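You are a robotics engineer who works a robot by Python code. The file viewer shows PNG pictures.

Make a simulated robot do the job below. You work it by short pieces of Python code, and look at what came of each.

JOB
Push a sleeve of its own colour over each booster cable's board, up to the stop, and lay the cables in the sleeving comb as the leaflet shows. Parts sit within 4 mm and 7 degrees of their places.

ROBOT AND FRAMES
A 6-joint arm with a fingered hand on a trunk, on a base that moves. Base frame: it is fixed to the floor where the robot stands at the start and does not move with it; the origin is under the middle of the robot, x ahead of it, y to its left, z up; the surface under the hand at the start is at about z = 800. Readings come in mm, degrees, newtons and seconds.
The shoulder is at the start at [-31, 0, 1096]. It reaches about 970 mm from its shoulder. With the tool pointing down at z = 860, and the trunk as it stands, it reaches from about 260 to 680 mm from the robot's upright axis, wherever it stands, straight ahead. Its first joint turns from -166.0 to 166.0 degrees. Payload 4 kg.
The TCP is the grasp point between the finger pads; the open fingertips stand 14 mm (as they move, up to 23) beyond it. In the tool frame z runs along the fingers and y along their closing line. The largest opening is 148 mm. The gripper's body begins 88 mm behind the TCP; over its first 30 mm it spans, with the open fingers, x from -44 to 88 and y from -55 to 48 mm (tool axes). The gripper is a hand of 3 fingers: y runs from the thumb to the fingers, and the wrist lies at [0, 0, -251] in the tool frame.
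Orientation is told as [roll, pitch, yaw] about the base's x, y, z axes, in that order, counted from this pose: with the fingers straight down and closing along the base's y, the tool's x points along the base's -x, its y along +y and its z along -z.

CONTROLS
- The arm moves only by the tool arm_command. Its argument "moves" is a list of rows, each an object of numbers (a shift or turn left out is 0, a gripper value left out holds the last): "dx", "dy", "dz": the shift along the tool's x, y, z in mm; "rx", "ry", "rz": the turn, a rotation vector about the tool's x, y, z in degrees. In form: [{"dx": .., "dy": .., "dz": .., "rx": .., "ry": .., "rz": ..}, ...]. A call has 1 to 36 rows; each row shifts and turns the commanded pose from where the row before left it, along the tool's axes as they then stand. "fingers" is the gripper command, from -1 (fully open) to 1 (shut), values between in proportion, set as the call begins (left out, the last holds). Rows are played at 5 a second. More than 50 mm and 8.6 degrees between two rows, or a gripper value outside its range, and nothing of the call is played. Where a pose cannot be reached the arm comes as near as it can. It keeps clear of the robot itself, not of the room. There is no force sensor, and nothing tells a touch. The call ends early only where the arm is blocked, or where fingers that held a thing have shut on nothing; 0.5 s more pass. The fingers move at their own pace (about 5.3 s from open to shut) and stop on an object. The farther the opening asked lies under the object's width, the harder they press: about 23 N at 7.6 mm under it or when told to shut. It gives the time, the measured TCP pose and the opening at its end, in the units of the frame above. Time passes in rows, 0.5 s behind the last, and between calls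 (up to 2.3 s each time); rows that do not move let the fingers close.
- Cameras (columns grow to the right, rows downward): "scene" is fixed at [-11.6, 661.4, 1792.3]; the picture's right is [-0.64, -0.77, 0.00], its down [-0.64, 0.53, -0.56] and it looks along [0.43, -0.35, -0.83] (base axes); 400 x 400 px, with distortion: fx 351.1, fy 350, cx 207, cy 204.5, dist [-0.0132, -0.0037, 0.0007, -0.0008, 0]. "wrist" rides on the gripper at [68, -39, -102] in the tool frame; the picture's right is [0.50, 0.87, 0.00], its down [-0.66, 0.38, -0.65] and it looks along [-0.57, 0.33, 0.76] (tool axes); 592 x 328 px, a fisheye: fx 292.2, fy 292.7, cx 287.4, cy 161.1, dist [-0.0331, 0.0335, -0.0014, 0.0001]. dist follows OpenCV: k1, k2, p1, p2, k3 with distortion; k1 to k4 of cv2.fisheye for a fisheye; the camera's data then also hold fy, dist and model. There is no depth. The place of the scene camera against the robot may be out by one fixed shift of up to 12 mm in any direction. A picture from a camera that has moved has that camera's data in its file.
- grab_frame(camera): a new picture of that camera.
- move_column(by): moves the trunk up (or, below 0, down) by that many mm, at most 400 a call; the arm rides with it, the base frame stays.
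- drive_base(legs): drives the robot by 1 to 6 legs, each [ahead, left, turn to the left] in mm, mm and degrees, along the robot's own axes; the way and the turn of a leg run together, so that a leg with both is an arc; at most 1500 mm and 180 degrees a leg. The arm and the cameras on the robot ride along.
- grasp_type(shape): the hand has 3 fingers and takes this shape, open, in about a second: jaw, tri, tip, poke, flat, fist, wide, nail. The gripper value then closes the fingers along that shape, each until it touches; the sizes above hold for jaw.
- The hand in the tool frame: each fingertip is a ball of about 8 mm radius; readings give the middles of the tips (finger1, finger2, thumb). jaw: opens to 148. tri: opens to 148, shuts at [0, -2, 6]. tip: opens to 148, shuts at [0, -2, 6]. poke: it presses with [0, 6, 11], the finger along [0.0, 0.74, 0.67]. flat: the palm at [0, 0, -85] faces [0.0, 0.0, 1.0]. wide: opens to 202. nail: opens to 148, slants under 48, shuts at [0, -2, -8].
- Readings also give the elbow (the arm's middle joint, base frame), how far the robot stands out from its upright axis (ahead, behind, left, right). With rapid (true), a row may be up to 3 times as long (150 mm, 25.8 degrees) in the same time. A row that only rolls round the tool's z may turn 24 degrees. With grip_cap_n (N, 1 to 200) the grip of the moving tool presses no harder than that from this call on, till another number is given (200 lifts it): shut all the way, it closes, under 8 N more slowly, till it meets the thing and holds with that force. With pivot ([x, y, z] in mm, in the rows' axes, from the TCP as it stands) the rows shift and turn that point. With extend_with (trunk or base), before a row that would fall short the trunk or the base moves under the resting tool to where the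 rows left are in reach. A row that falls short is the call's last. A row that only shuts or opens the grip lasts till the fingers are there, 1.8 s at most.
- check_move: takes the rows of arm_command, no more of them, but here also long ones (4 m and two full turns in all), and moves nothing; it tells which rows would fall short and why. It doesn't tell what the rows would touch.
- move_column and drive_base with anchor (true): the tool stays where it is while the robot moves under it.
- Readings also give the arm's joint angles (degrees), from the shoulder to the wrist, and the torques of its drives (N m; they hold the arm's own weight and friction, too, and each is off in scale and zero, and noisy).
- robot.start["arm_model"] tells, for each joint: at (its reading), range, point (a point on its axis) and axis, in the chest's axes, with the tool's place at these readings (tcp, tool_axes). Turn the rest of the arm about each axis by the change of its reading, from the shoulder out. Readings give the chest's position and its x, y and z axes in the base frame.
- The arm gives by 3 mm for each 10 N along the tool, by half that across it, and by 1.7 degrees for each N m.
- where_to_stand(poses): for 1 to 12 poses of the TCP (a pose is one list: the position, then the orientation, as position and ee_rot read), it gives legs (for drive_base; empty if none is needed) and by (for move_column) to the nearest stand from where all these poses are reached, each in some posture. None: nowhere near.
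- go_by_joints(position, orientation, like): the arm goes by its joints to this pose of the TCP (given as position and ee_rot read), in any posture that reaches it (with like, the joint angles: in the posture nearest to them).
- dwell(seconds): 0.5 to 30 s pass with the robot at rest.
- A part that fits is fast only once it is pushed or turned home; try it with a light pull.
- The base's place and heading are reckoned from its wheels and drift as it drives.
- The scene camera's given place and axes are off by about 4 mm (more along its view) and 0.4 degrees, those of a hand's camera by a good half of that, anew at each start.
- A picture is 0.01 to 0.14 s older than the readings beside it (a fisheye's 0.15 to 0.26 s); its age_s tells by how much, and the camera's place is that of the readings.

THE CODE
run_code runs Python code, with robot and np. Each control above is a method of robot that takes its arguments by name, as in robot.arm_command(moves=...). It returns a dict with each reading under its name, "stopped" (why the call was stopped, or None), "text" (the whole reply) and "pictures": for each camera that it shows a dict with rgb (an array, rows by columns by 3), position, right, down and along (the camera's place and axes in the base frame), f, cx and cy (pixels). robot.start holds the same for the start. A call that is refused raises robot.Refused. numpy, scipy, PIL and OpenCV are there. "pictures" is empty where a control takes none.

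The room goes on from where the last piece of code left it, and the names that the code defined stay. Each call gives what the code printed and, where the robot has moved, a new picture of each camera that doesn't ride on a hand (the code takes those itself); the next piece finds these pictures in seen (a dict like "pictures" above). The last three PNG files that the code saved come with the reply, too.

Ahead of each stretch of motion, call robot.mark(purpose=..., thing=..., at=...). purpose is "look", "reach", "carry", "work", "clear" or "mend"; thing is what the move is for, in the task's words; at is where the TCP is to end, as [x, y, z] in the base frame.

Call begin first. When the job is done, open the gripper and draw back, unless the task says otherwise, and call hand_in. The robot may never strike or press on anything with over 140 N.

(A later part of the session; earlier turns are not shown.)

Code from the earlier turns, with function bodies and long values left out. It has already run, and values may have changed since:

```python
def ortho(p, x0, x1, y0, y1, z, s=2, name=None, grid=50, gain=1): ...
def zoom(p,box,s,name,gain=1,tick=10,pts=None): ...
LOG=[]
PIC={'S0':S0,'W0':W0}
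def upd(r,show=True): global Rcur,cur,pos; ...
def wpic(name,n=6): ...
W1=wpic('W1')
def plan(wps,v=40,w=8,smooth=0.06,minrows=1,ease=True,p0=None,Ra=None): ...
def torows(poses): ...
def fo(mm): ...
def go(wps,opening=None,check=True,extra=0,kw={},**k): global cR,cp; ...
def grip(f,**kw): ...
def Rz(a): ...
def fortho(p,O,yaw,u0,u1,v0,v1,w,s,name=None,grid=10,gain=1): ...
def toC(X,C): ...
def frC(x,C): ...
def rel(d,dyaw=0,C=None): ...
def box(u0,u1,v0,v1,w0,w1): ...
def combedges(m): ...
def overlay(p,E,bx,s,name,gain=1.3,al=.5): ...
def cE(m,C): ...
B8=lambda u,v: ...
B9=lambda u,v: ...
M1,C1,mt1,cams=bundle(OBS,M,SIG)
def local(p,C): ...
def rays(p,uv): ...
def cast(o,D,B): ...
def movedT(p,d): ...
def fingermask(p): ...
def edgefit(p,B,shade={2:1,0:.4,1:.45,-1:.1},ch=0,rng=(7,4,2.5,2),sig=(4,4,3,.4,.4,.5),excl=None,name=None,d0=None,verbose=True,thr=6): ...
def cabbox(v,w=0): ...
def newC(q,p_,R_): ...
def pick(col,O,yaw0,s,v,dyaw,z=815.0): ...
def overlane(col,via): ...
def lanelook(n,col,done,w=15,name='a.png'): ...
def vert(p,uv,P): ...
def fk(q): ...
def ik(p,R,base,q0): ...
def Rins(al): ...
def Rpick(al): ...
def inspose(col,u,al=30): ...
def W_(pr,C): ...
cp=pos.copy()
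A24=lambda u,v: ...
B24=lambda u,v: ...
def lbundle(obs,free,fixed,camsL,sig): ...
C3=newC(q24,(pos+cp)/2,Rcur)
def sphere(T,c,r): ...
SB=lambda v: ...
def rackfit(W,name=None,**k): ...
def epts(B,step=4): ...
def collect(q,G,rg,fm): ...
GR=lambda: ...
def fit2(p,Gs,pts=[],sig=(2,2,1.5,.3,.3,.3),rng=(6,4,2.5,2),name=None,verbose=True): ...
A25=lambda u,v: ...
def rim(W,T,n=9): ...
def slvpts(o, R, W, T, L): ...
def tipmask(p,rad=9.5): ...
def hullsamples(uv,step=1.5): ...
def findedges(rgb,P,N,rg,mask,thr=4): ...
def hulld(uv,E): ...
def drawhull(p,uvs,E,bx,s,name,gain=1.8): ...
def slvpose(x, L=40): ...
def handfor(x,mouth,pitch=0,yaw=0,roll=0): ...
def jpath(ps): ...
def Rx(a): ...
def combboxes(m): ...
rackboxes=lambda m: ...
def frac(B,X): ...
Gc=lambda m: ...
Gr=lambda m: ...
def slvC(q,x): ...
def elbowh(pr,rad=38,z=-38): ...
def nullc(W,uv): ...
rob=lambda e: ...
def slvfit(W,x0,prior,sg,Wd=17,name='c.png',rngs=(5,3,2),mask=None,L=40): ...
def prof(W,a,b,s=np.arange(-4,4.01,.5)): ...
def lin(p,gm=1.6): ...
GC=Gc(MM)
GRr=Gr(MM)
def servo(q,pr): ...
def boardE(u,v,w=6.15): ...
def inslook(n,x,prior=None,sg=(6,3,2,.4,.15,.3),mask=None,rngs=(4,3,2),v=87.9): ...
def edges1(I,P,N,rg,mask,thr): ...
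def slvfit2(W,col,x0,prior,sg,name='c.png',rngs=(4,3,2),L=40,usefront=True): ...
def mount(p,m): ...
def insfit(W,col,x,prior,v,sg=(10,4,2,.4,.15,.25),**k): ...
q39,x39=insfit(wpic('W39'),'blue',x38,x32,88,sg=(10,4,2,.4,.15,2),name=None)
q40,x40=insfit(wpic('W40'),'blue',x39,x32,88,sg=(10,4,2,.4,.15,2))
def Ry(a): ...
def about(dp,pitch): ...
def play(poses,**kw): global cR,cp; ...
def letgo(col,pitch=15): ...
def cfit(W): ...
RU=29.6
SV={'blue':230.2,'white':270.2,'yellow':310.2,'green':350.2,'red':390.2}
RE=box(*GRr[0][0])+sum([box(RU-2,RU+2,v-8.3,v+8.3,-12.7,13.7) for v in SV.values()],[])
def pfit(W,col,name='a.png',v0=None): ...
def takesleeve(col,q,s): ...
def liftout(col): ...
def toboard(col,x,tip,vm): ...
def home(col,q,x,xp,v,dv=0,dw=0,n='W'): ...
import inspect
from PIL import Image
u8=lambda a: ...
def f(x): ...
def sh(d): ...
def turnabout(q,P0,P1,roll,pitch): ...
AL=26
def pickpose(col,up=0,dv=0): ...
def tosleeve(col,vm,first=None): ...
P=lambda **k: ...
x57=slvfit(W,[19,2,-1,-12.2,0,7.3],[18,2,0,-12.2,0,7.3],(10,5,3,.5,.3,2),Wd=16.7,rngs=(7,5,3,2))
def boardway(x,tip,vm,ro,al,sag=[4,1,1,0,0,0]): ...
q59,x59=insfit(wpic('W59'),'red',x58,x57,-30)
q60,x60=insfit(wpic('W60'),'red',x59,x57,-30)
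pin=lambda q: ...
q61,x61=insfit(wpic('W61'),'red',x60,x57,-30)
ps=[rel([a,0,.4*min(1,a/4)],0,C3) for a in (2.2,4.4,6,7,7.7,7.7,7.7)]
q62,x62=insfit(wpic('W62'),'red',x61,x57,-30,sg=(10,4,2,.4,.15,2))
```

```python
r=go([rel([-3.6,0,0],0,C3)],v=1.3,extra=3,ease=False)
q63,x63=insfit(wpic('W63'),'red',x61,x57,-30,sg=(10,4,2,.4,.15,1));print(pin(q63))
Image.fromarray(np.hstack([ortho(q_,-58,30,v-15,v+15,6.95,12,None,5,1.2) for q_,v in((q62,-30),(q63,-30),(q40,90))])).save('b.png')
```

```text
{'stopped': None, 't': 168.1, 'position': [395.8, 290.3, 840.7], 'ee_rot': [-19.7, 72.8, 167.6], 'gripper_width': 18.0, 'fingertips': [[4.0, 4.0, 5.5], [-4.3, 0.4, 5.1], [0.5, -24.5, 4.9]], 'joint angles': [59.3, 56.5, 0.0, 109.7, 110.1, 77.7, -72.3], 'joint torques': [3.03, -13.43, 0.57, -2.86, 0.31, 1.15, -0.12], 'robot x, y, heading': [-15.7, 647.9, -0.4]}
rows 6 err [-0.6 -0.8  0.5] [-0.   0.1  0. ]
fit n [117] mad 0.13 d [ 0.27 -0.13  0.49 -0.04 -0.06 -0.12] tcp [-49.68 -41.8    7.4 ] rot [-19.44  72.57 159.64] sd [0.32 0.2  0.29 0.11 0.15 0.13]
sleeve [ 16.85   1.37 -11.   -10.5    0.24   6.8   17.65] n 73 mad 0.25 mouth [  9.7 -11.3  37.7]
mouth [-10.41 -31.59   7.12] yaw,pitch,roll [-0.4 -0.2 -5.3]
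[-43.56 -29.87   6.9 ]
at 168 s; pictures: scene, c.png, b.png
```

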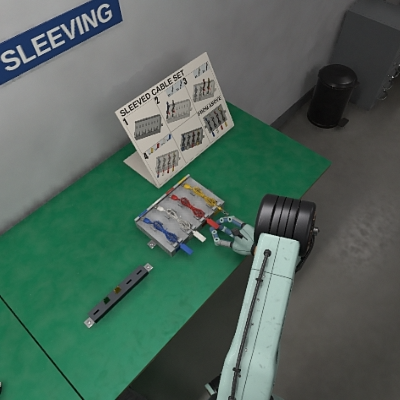

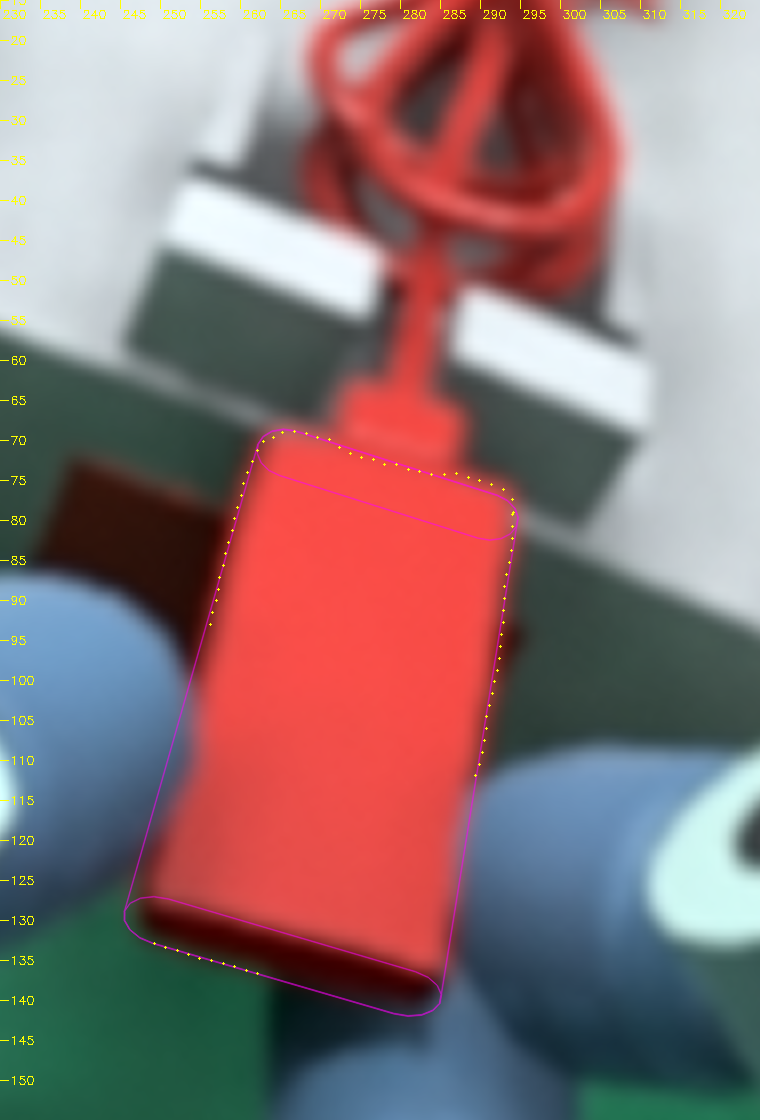

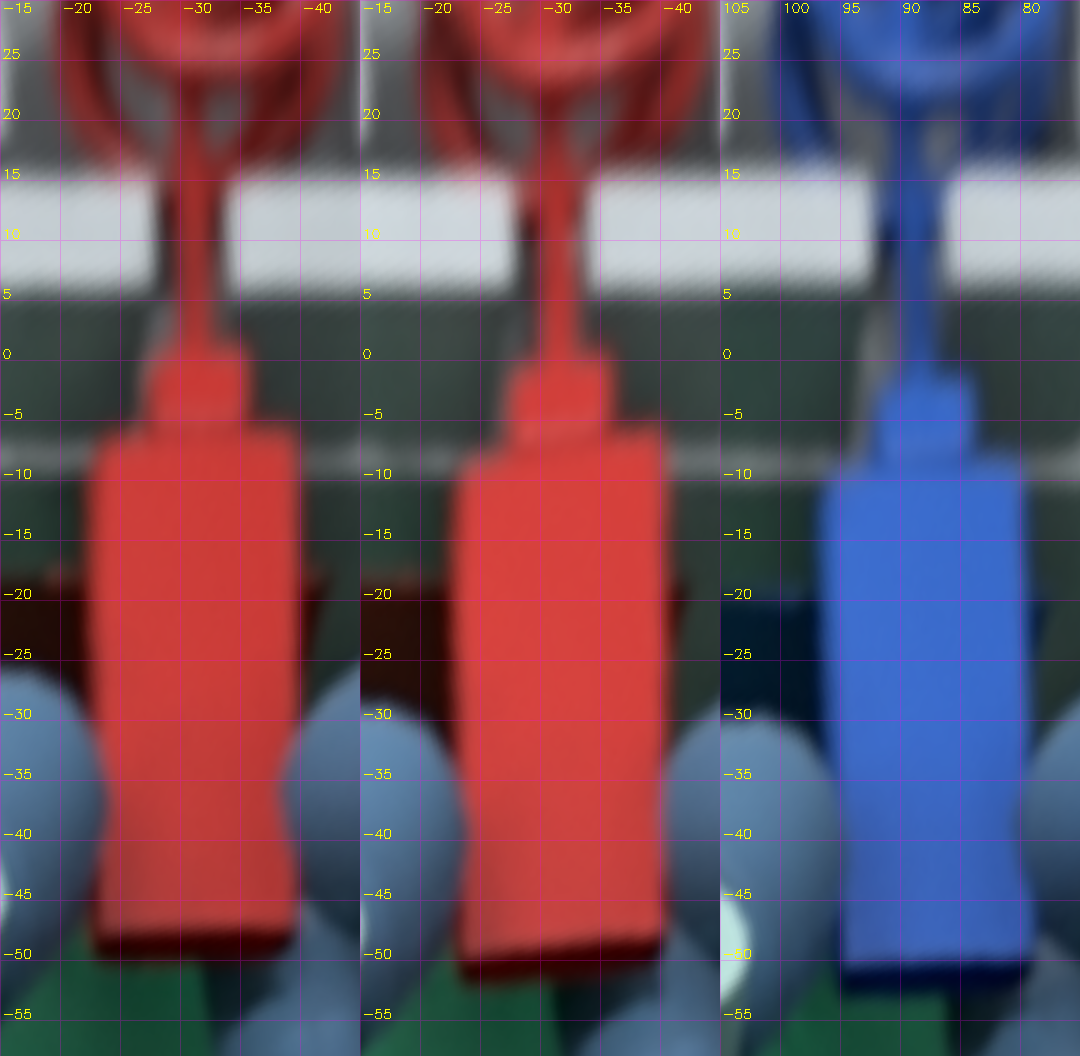

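```python
g=robot.grab_frame(camera='wrist');print(g['text'][:400])
A=g['pictures']['wrist']['rgb'].astype(float);df=np.abs(A-PIC['W63']['rgb'])[55:140,245:310].mean();print('diff',df)
if df<9:
    r=letgo('red')
W=wpic('W64');q64=cfit(W);ortho(q64,-60,30,-110,110,6.95,7,'a.png',10,1.1);zoom(W,(130,0,460,190),4.5,'b.png');
```

```text
taken
diff 2.9922775154766454
{'stopped': None, 't': 171.3, 'position': [371.9, 291.6, 849.8], 'ee_rot': [-10.1, 58.4, 176.2], 'gripper_width': 41.7, 'fingertips': [[25.2, 15.0, 5.9], [-25.7, 13.1, 6.2], [-0.4, -29.3, 4.8]], 'joint angles': [60.2, 46.2, 0.0, 114.9, 103.2, 62.1, -65.4], 'joint torques': [3.48, -12.39, 0.43, -3.88, 0.31, 1.07, -0.06], 'robot x, y, heading': [-15.7, 647.9, -0.4]}
fit n [78] mad 0.12 d [-0.36 -1.4   0.36 -0.05 -0.01 -0.09] tcp [-73.77 -38.3   16.37] rot [ -9.99  58.12 168.12] sd [0.45 0.32 0.54 0.19 0.24 0.2 ]
at 171 s; pictures: scene, a.png, b.png
```

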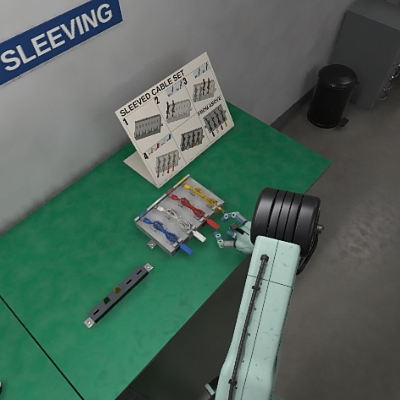

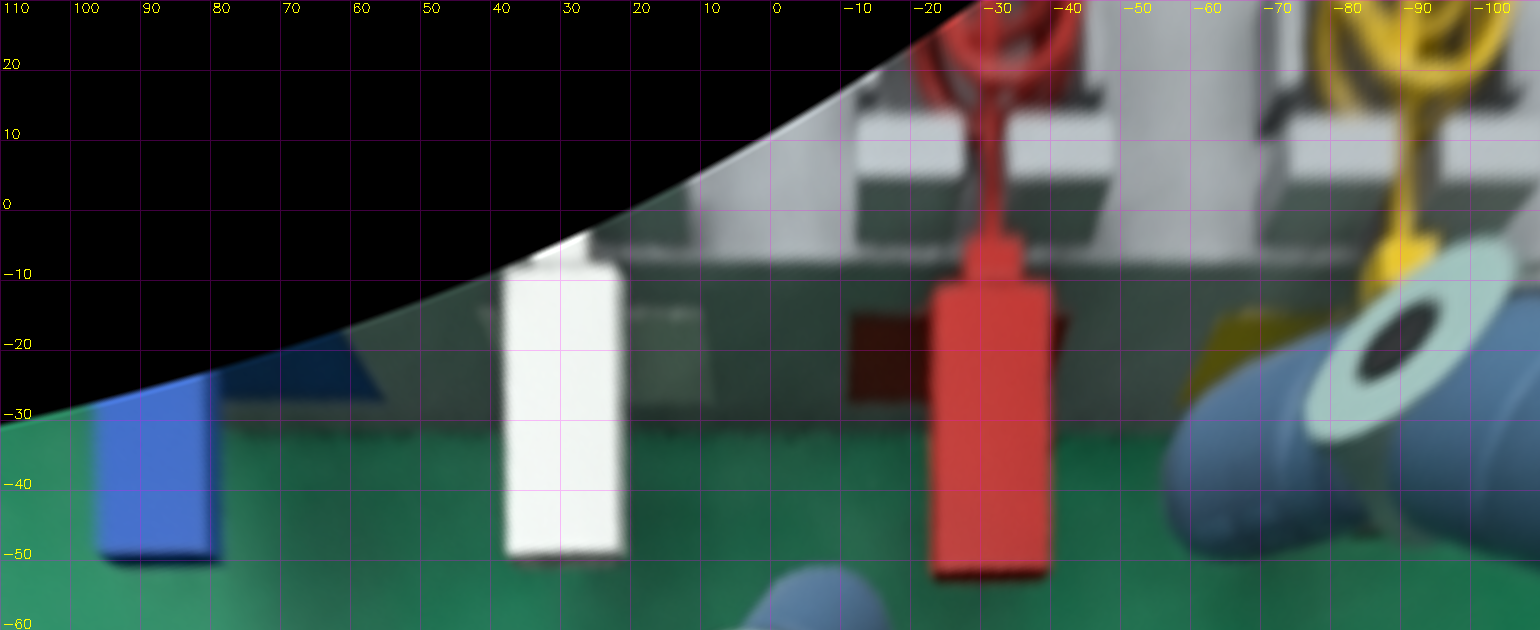

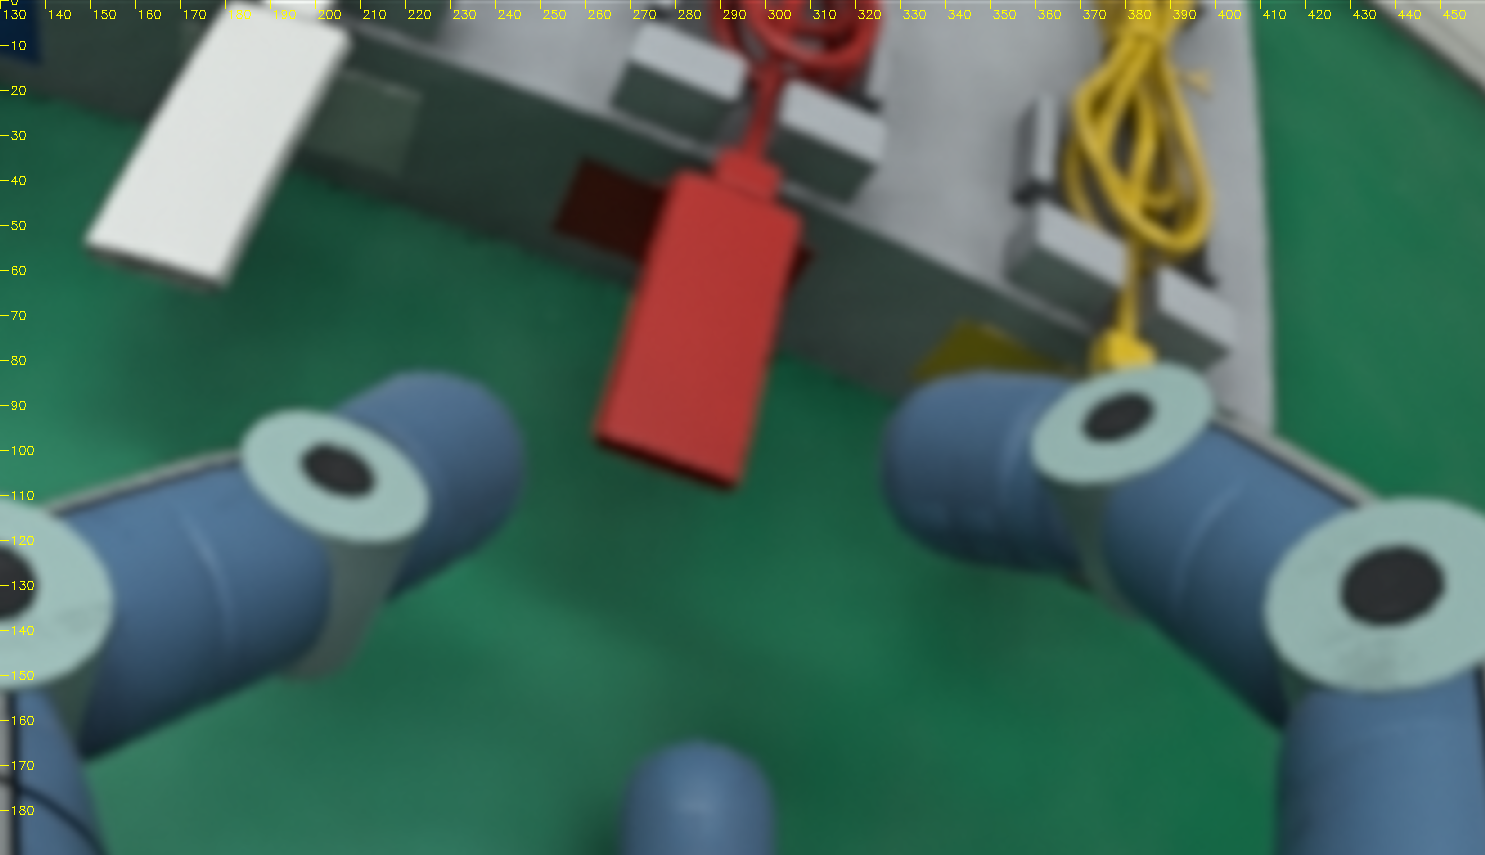

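```python
OFFP=np.array([0,1.5,1.2])
def pickpose(col,up=0,dv=0):
    R=Rz(.5)@Rpick(AL);return np.array([RU,SV[col]+dv,7.7+up])-R@[0,-15,6],R
P=lambda **k:W_((pickpose('yellow',**k)[0]-OFFP,pickpose('yellow')[1]),C3)
wps=[(frC(toC(cp,C3)+[-3,8,28],C3),Rz(C3[3])@Rx(8)@Rins(41)),(frC([-60,120,72],C3),Rz(C3[3])@Rx(14)@Rins(74)),P(up=48,dv=3.3),P(up=18,dv=3.3)]
ps=plan(wps,v=38,w=8);Q=jpath(ps);print(len(ps),np.abs(np.diff(Q,axis=0)).max(0).round(0),Q[:,4].min().round(0))
robot.mark(purpose='reach',thing='yellow sleeve',at=[float(x) for x in P()[0]])
r=go(wps,v=38,w=8,extra=3)
q65,s65=pfit(wpic('W65'),'yellow')
print(pickpose('yellow',up=18,dv=3.3)[0])
```

```text
14 [ 7.  5.  7. 12.  8. 17.] 40.0
{'stopped': None, 't': 174.9, 'position': [427.7, 636.9, 865.3], 'ee_rot': [-0.1, -25.9, -171.3], 'gripper_width': 41.4, 'fingertips': [[25.2, 15.0, 5.9], [-25.7, 13.9, 6.5], [-0.4, -29.3, 4.8]], 'joint angles': [-1.1, 40.6, 0.0, 85.8, -3.9, 70.3, 83.9], 'joint torques': [0.13, -14.61, 0.37, -6.81, 0.21, 0.51, -0.18], 'robot x, y, heading': [-15.7, 647.9, -0.4]}
rows 17 err [-0.  -1.   0.6] [ 0.1 -0.1 -0.2]
fit n [37, 58] mad 0.1 d [0.73 0.54 0.44 0.02 0.12 0.5 ] tcp [ 32.9  296.61  30.94] rot [  -0.12  -26.02 -179.18] sd [0.38 1.   0.41 0.1  0.17 0.14]
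sleeve v, top, width [309.62  12.91  16.89]
[ 32.36102476 298.52352392  31.09276428]
at 175 s; pictures: scene, a.png
```

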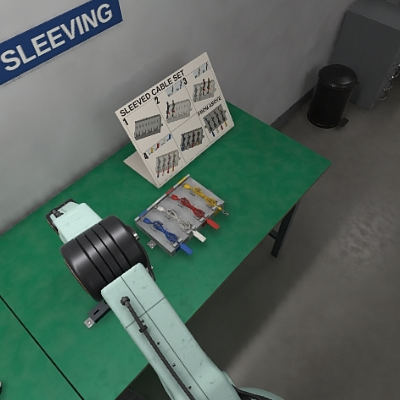

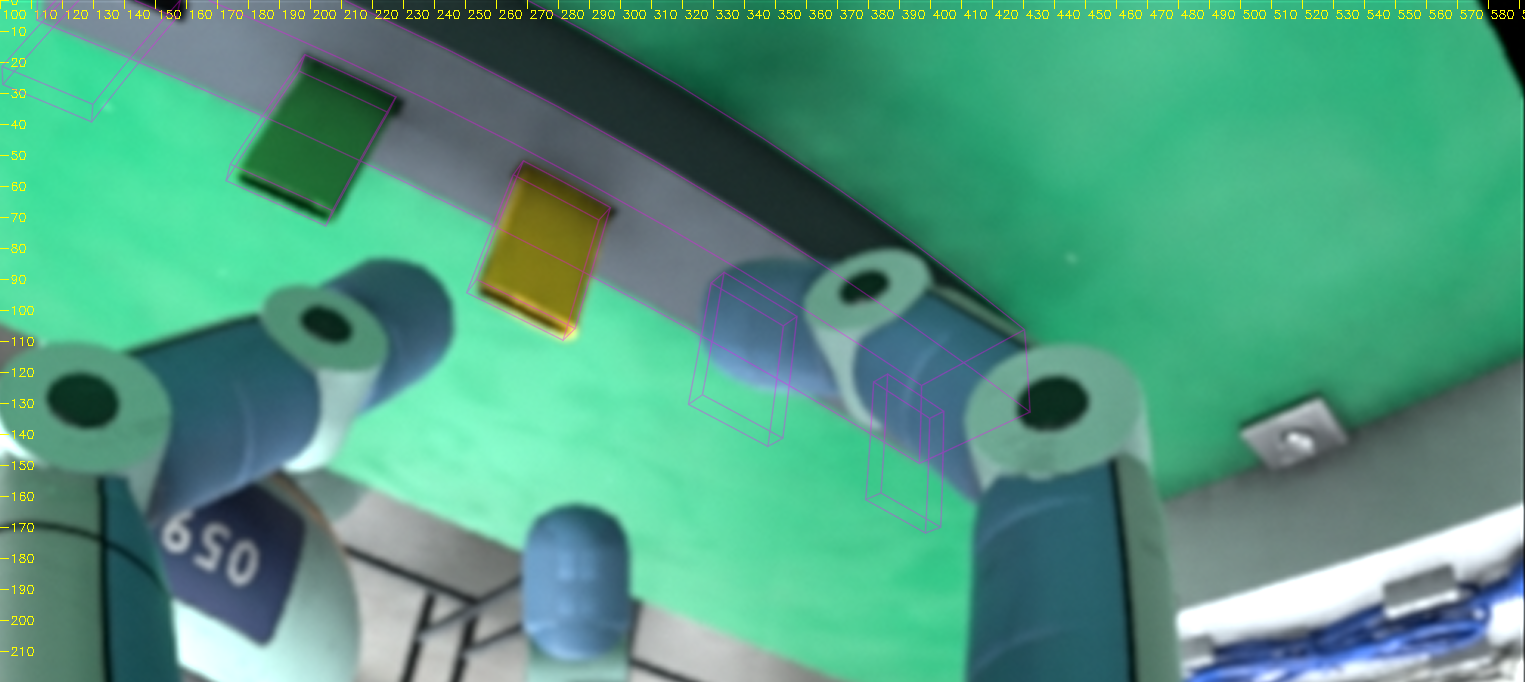

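```python
r=takesleeve('yellow',q65,s65)
W=wpic('W66');q66,s66=pfit(W,'yellow');print(pin(q66))
Image.fromarray(np.hstack([zoom(PIC[n],(225,40,325,170),5,None,1.5) for n in('W30','W56','W66')])).save('b.png')
```

```text
d [ -0.54  -1.97 -18.15]
{'stopped': None, 't': 176.3, 'position': [428.4, 635.6, 846.0], 'ee_rot': [-0.1, -25.8, -171.3], 'gripper_width': 41.4, 'fingertips': [[25.2, 15.0, 5.9], [-25.7, 13.9, 6.5], [-0.4, -29.3, 4.8]], 'joint angles': [-0.9, 42.3, 0.0, 85.9, -4.0, 68.5, 83.8], 'joint torques': [-0.01, -14.52, 0.45, -6.47, 0.13, 0.44, -0.19], 'robot x, y, heading': [-15.7, 647.9, -0.4]}
rows 7 err [ 0.9 -0.2 -0.5] [ 0.1 -0.2 -0.2]
{'stopped': None, 't': 180.3, 'position': [428.4, 635.8, 846.0], 'ee_rot': [-0.1, -25.8, -171.3], 'gripper_width': 16.0, 'fingertips': [[4.3, 2.5, 6.2], [-7.2, 3.6, 6.5], [0.5, -26.1, 5.5]], 'joint angles': [-1.0, 42.3, 0.0, 85.9, -4.0, 68.5, 83.8], 'joint torques': [0.47, -14.39, 0.35, -6.31, 0.03, 0.55, -0.16], 'robot x, y, heading': [-15.7, 647.9, -0.4]}
fit n [45, 67] mad 0.12 d [-0.25  1.25  2.68  0.04  0.15  0.53] tcp [ 32.46 296.13  13.88] rot [  -0.14  -25.95 -179.14] sd [0.29 0.53 0.25 0.11 0.16 0.15]
sleeve v, top, width [309.66  15.12  16.92]
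[ 29.67 308.1    8.51]
at 180 s; pictures: scene, a.png, b.png
```

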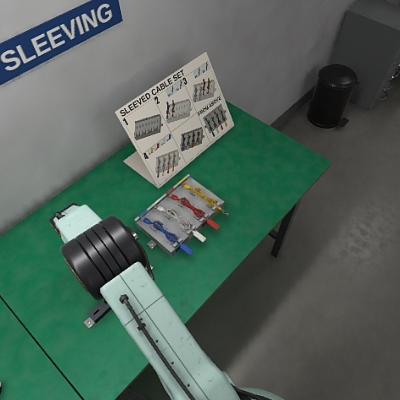

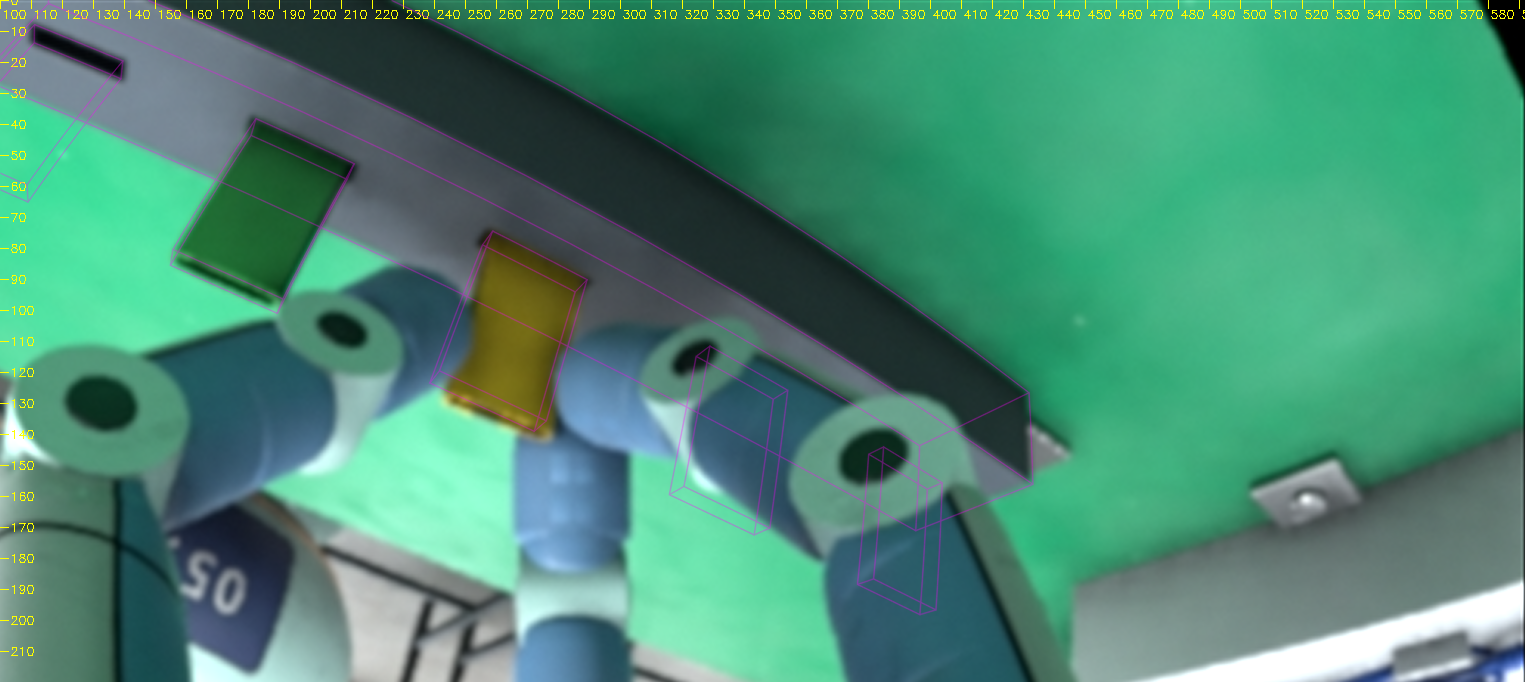

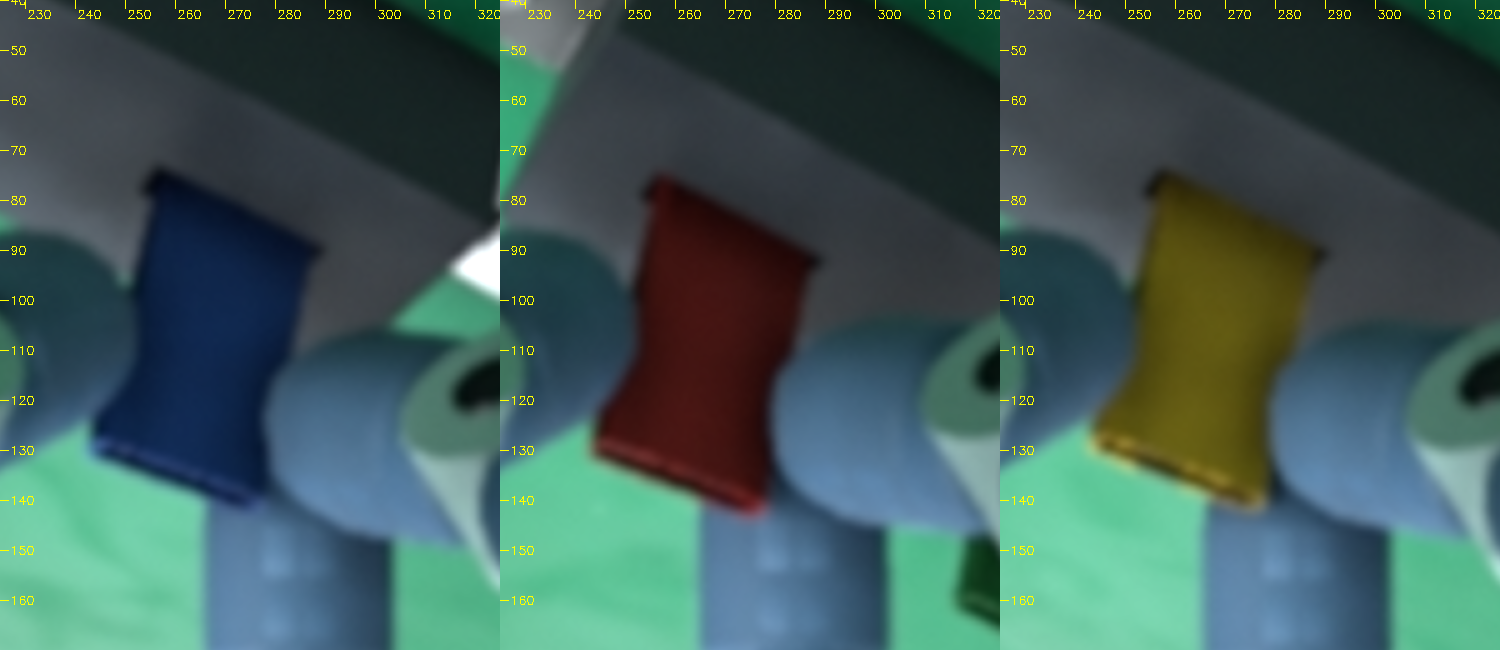

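```python
r=liftout('yellow')
W=wpic('W67');x67=slvfit(W,[17,1,-2,-12.2,0,7.0],[18,2,0,-12.2,0,7.0],(10,5,3,.5,.3,2),Wd=16.9,rngs=(7,5,3,2))
o,Rs=slvpose(x67);mt_=o+40*Rs[:,0]
w_,pr=boardway(x67,(-46.5,-89.2),50,15,70,sag=[3,0,1,0,0,0]);w_=[rel([-8,-12,14],0,C3)]+w_
ps=plan(w_,v=40,w=8);Q=jpath(ps);print(len(ps),np.abs(np.diff(Q,axis=0)).max(0).round(0),Q[:,4].min().round(0),elbowh(pr).round(1))
print(np.array([toC(p+R@mt_,C3) for p,R in ps]).round(0).tolist())
print(robot.check_move(moves=torows(ps))['text'])
```

```text
{'stopped': 'stopped in row 8: the held thing left the tool; the commanded pose is now the measured one', 't': 182.4, 'position': [428.8, 635.5, 883.3], 'ee_rot': [-0.1, -25.8, -171.3], 'gripper_width': 4.5, 'fingertips': [[4.8, 0.2, 6.0], [-7.1, 3.9, 8.1], [0.2, -17.0, 5.2]], 'joint angles': [-1.0, 38.8, 0.0, 85.9, -3.9, 72.0, 83.7], 'joint torques': [-0.16, -13.74, 0.36, -7.02, 0.16, 0.49, -0.17], 'robot x, y, heading': [-15.7, 647.9, -0.4]}
rows 8 err [ 1.4 -1.3  0.8] [ 0.1 -0.2 -0.2]
t: 182.4
position: [428.8, 635.5, 883.3]
ee_rot: [-0.1, -25.8, -171.3]
gripper_width: 4.5
shape: jaw
fingertips: [[4.8, 0.2, 6.0], [-7.1, 3.9, 8.1], [0.2, -17.0, 5.2]]
joint angles: [-1.0, 38.8, 0.0, 85.9, -3.9, 72.0, 83.7]
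joint torques: [-0.16, -13.74, 0.36, -7.02, 0.16, 0.49, -0.17]
elbow: [259.4, 649.0, 1318.6]
joints allow a turn about the tool's z of: [80.0, -250.0]
trunk travel left (down, up): [-248.0, 69.0]
robot x, y, heading: [-15.7, 647.9, -0.4]
stands out: [602.0, 294.0, 341.0, 260.0]
chest position: [-72.2, 648.5, 1100.1]
chest axes: [[0.9877, -0.0107, -0.1557], [0.0108, 0.9999, 0.0], [0.1557, -0.0017, 0.9878]]
stopped in row 8: the held thing left the tool; the commanded pose is now the measured one
sleeve [ 17.19  -2.98   2.05 -11.91  -0.01   6.45] n 17 mad 0.57 mean -0.29 mouth [  9.8 -10.2  38. ]
15 [ 8.  7.  7. 12.  8. 17.] 43.0 23.4
[[19.0, 291.0, 17.0], [8.0, 258.0, 24.0], [-2.0, 223.0, 26.0], [-12.0, 188.0, 28.0], [-23.0, 152.0, 31.0], [-33.0, 116.0, 34.0], [-43.0, 82.0, 37.0], [-48.0, 52.0, 36.0], [-49.0, 27.0, 32.0], [-50.0, 2.0, 29.0], [-52.0, -23.0, 25.0], [-55.0, -48.0, 23.0], [-57.0, -71.0, 19.0], [-54.0, -86.0, 12.0], [-52.0, -89.0, 7.0]]
every row is in reach
fingertips at the last pose, as now bent (base frame): [[371.0, 228.0, 846.0], [371.0, 223.0, 834.0], [367.0, 244.0, 841.0]]
at 182 s; pictures: scene, c.png
```

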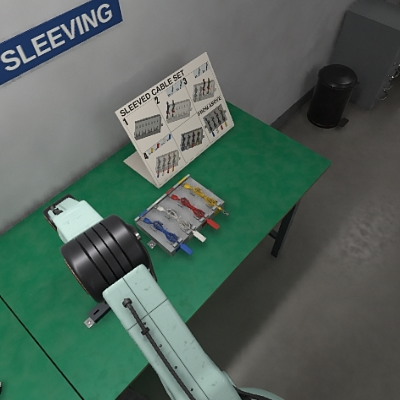

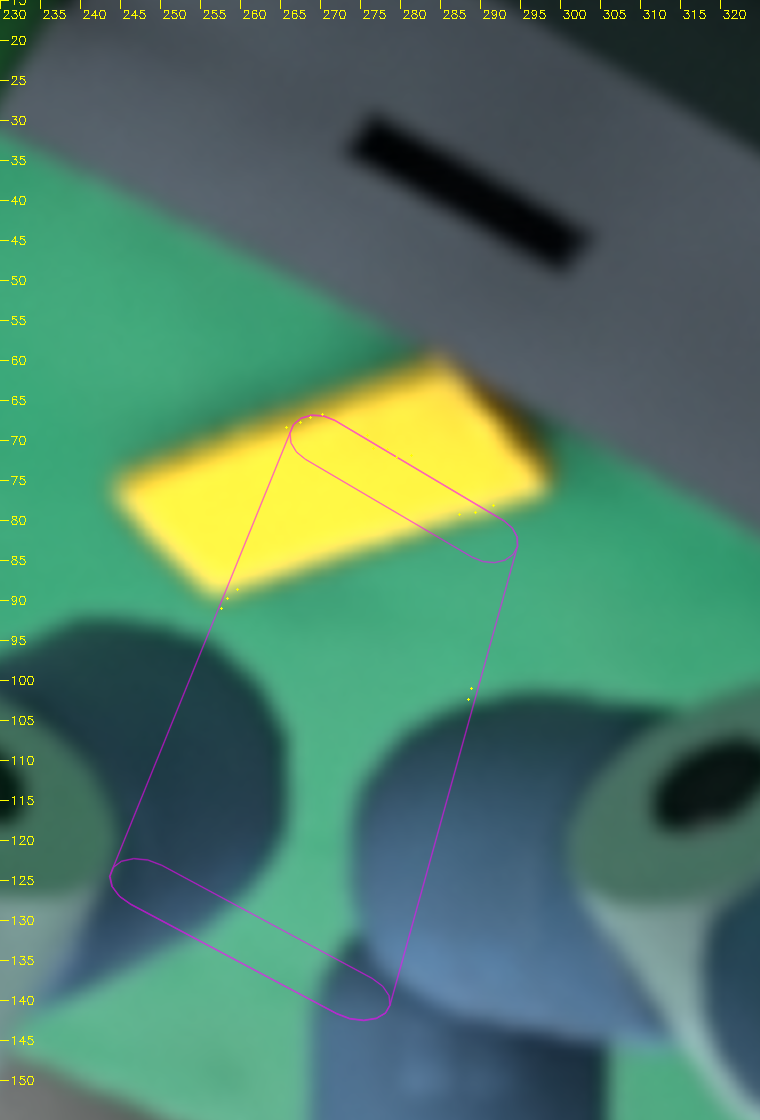

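```python
W=wpic('W68');print(np.abs(W['rgb']-PIC['W67']['rgb'])[50:90,240:305].mean())
q68=fit2(lin(local(mount(W,mt1),C3)),[GC,GRr],sig=(1.5,1.5,1,.2,.2,.3));q68['rgb']=W['rgb']
overlay(q68,RE,(0,0,592,328),2.6,'a.png',1.2,.35)
ortho(q68,-50,40,270,360,-30,10,'b.png',10,1.);print(q68['position'])
zoom(W,(235,50,310,100),16,'c.png');
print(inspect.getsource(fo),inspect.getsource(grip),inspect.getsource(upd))
```

```text
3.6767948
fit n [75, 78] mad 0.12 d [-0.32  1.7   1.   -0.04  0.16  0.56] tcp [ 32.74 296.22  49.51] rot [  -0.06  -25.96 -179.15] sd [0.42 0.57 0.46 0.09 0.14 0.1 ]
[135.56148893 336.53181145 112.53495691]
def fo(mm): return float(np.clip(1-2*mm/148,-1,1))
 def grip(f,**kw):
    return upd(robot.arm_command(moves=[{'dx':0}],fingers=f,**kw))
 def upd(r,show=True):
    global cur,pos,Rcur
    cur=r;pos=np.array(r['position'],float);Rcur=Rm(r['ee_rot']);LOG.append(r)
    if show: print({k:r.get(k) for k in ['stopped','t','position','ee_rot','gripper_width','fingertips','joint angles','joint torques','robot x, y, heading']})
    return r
at 182 s; pictures: a.png, b.png, c.png
```

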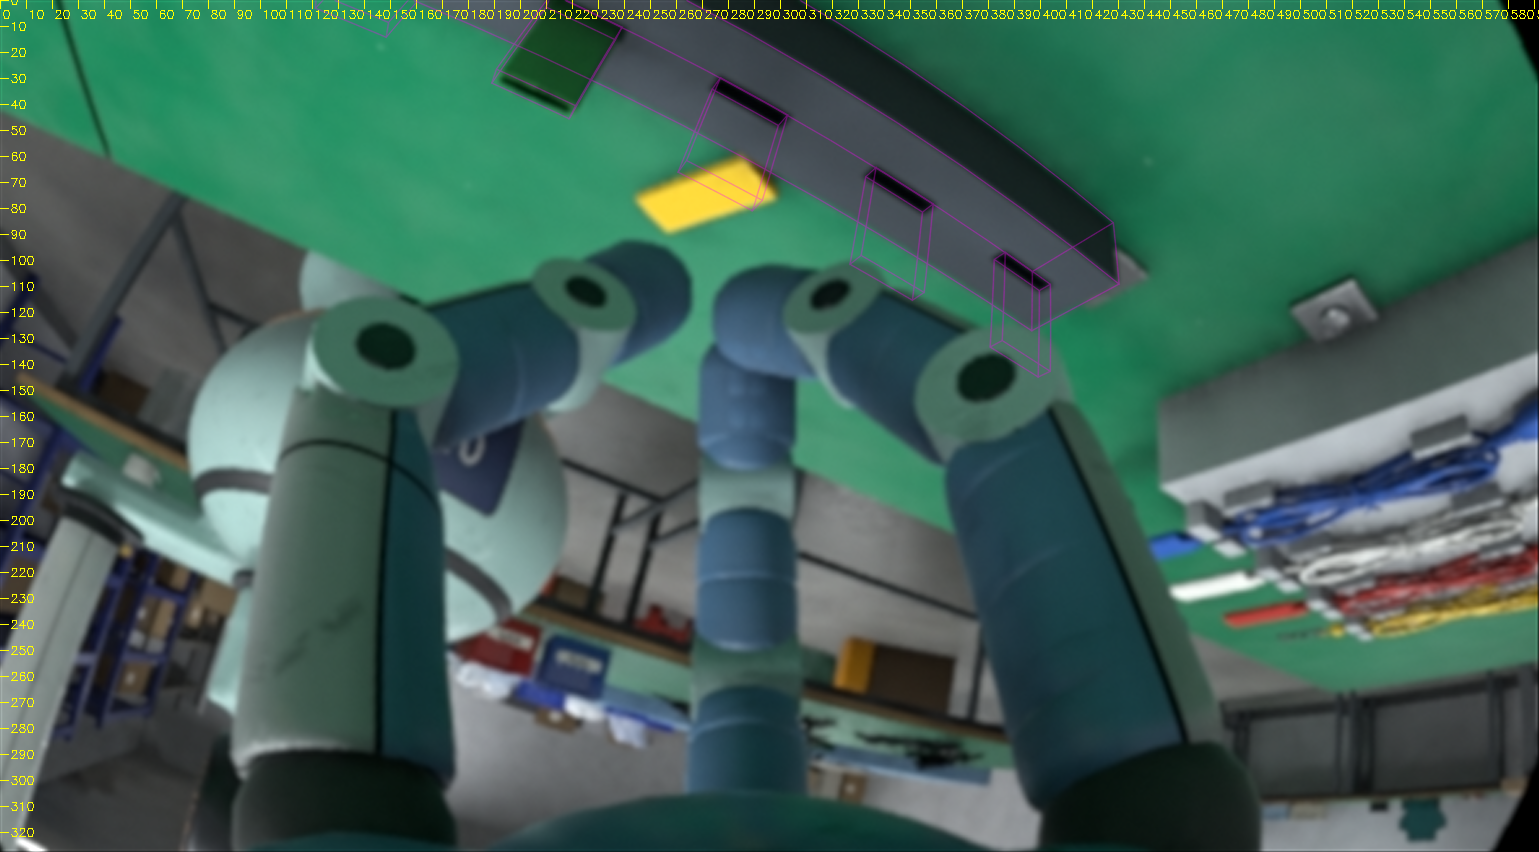

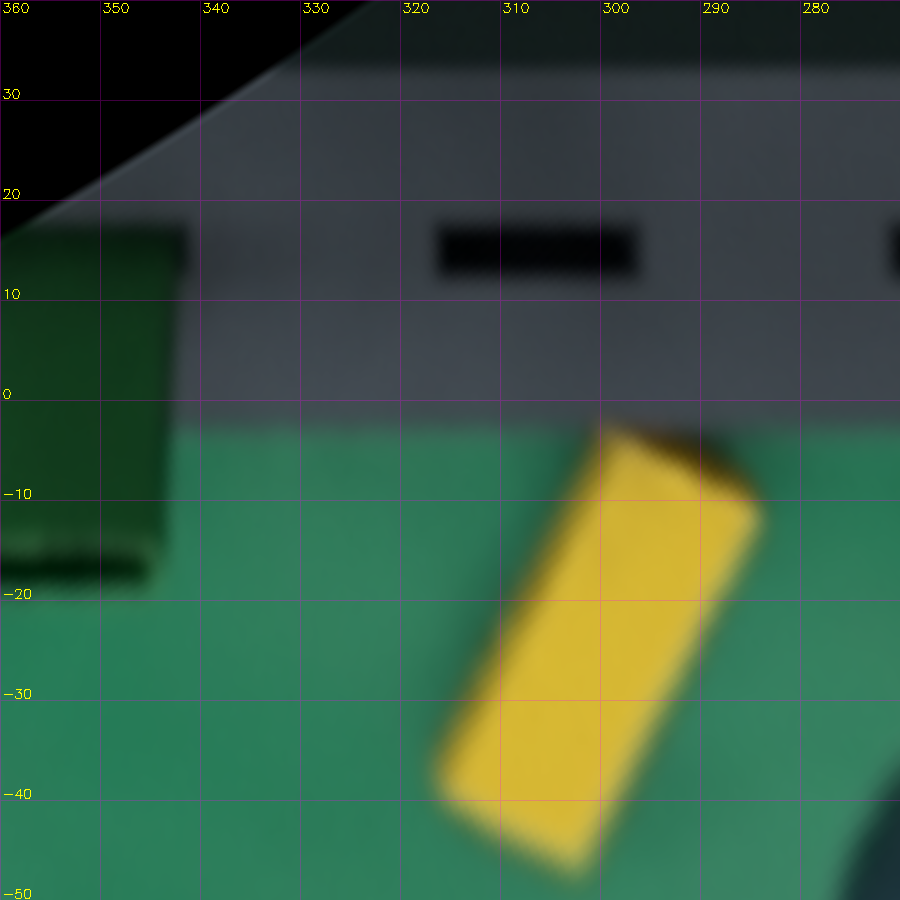

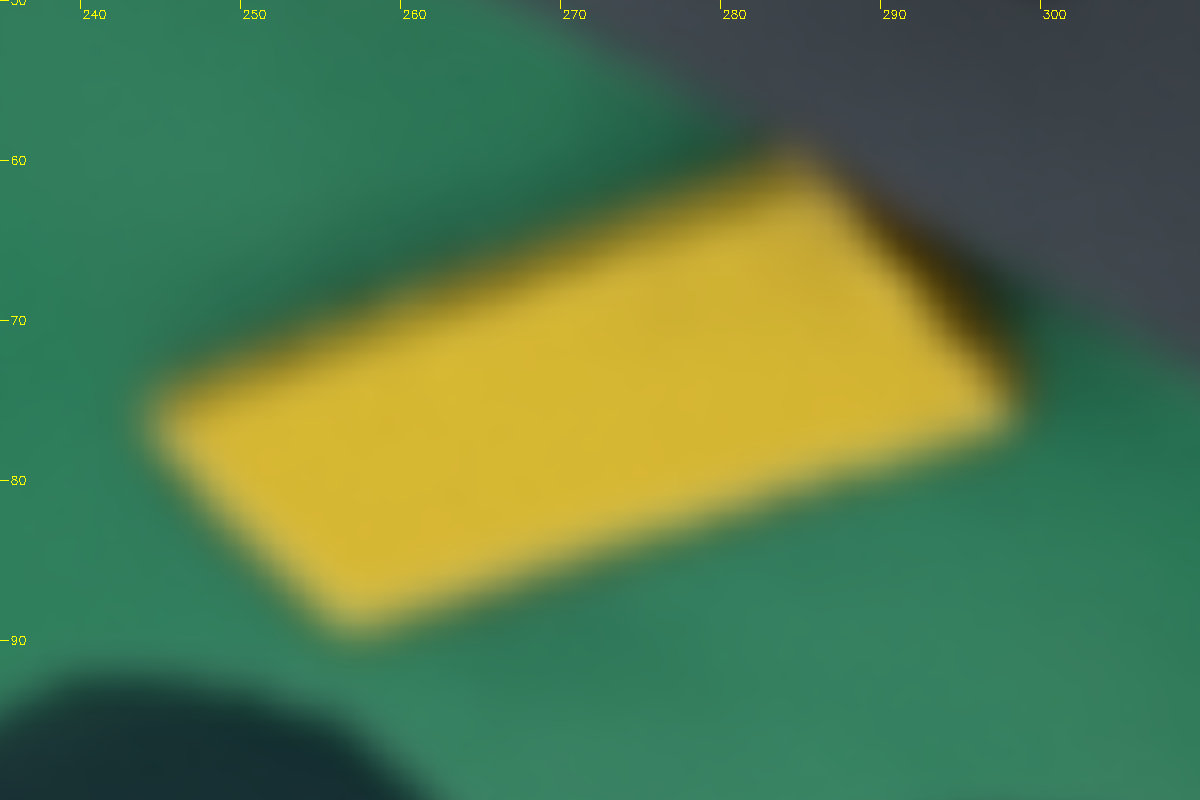

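```python
last=None
for r_ in LOG:
    k=r_.get('fingertips')
    if k is not None and (last is None or np.abs(np.array(k)-last).max()>1.6): print(r_['t'],r_['gripper_width'],k);last=np.array(k)
zoom(PIC['W64'],(170,70,410,215),6.5,'a.png',1.5)
print(list(PIC)[:12])
zoom(PIC['W1'] if 'W1' in PIC else W1,(0,0,592,328),2.6,'b.png',1.2);
```

```text
1.8 148.1 [[71.2, 41.3, 5.7], [-71.5, 41.4, 6.6], [0.5, -82.2, 6.1]]
4.8 41.1 [[25.4, 13.9, 6.1], [-25.0, 14.3, 6.2], [0.2, -29.1, 6.4]]
5.9 55.3 [[30.8, 19.1, 6.0], [-30.3, 18.1, 6.2], [0.3, -35.9, 6.0]]
10.3 10.4 [[4.5, 4.3, 4.8], [-4.9, 2.6, 4.3], [0.2, -17.3, 4.9]]
18.8 10.5 [[4.5, 4.3, 4.8], [-4.6, 4.8, 3.9], [0.2, -17.3, 4.9]]
20.6 24.6 [[15.7, 9.4, 5.3], [-16.5, 9.6, 5.8], [0.4, -18.6, 4.9]]
22.0 56.1 [[31.1, 17.2, 5.9], [-30.7, 18.3, 5.9], [-0.4, -36.6, 5.2]]
35.6 9.0 [[3.8, 2.1, 6.5], [-4.9, 3.9, 5.3], [-1.1, -18.2, 6.3]]
42.1 22.0 [[15.8, 10.4, 5.9], [-16.7, 10.6, 5.9], [-0.2, -18.5, 5.9]]
43.2 56.4 [[31.1, 18.3, 5.8], [-32.5, 17.6, 6.9], [-0.1, -35.9, 6.0]]
50.6 9.5 [[4.5, 3.3, 4.6], [-6.0, 4.0, 4.9], [-0.7, -18.9, 5.5]]
56.4 23.6 [[16.7, 10.3, 6.1], [-16.5, 9.9, 6.2], [0.5, -19.0, 5.8]]
57.4 56.1 [[30.1, 18.1, 6.5], [-30.2, 17.8, 5.8], [-0.3, -35.8, 6.4]]
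66.9 11.2 [[5.7, 3.6, 5.6], [-4.0, 3.2, 5.0], [0.4, -16.7, 5.4]]
75.3 22.4 [[17.4, 8.6, 6.2], [-16.1, 10.2, 6.6], [0.0, -18.7, 6.0]]
76.4 44.4 [[26.9, 15.0, 5.7], [-26.1, 14.2, 5.8], [0.2, -30.1, 5.9]]
81.7 47.9 [[27.4, 15.6, 5.4], [-28.3, 15.7, 6.2], [-0.4, -31.7, 6.3]]
83.1 41.6 [[25.7, 13.5, 6.5], [-25.6, 13.4, 5.9], [0.1, -30.0, 6.1]]
85.8 25.6 [[22.9, 12.8, 6.5], [-4.9, 2.6, 4.8], [-0.7, -22.0, 4.9]]
88.0 21.0 [[9.8, 6.5, 0.2], [-1.6, 1.2, 4.1], [0.1, -20.5, 5.1]]
89.3 41.8 [[24.2, 14.4, 5.8], [-25.2, 15.3, 6.1], [-0.4, -30.4, 5.3]]
92.9 16.4 [[3.9, 3.2, 6.1], [-6.1, 3.1, 5.7], [0.3, -25.8, 6.6]]
104.4 16.1 [[2.9, 2.9, 6.4], [-7.0, 0.6, 5.7], [0.3, -25.8, 6.6]]
113.2 41.9 [[25.2, 14.8, 5.8], [-28.0, 15.1, 6.5], [0.1, -29.3, 5.8]]
116.7 41.6 [[25.2, 14.8, 5.8], [-25.9, 15.1, 6.2], [0.1, -29.3, 5.8]]
122.0 15.7 [[4.5, 2.6, 4.9], [-5.4, 1.8, 5.3], [0.4, -27.0, 6.2]]
127.5 17.2 [[3.7, 4.6, 5.8], [-4.8, 0.6, 5.1], [-0.3, -25.0, 5.2]]
135.2 15.0 [[3.7, 4.6, 5.8], [-2.9, -1.0, 3.1], [0.8, -21.3, 4.7]]
136.9 0.7 [[7.6, 3.8, 7.7], [-6.2, 0.4, 6.7], [0.1, -13.2, 5.8]]
139.8 0.0 [[6.4, 3.4, 7.5], [-4.9, 2.7, 5.9], [0.5, -8.3, 6.1]]
147.1 42.9 [[24.9, 13.7, 6.3], [-24.8, 14.4, 5.7], [-0.3, -29.5, 5.6]]
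153.2 18.0 [[5.8, 2.6, 5.0], [-5.9, 1.8, 4.9], [0.0, -25.7, 5.7]]
155.1 15.9 [[4.2, 3.5, 4.9], [-3.9, 2.1, 3.6], [0.0, -25.7, 5.7]]
159.2 16.7 [[4.8, 4.3, 5.7], [-3.6, 2.1, 5.7], [0.0, -25.7, 5.7]]
166.8 16.4 [[4.0, 4.0, 5.5], [-4.2, 0.5, 3.9], [-0.1, -24.7, 6.0]]
171.3 41.7 [[25.2, 15.0, 5.9], [-25.7, 13.1, 6.2], [-0.4, -29.3, 4.8]]
180.3 16.0 [[4.3, 2.5, 6.2], [-7.2, 3.6, 6.5], [0.5, -26.1, 5.5]]
182.4 4.5 [[4.8, 0.2, 6.0], [-7.1, 3.9, 8.1], [0.2, -17.0, 5.2]]
['S0', 'W0', 'W1', 'W2', 'W3', 'W4', 'W5', 'W6', 'W7', 'W8', 'W9', 'W9b']
at 182 s; pictures: a.png, b.png
```

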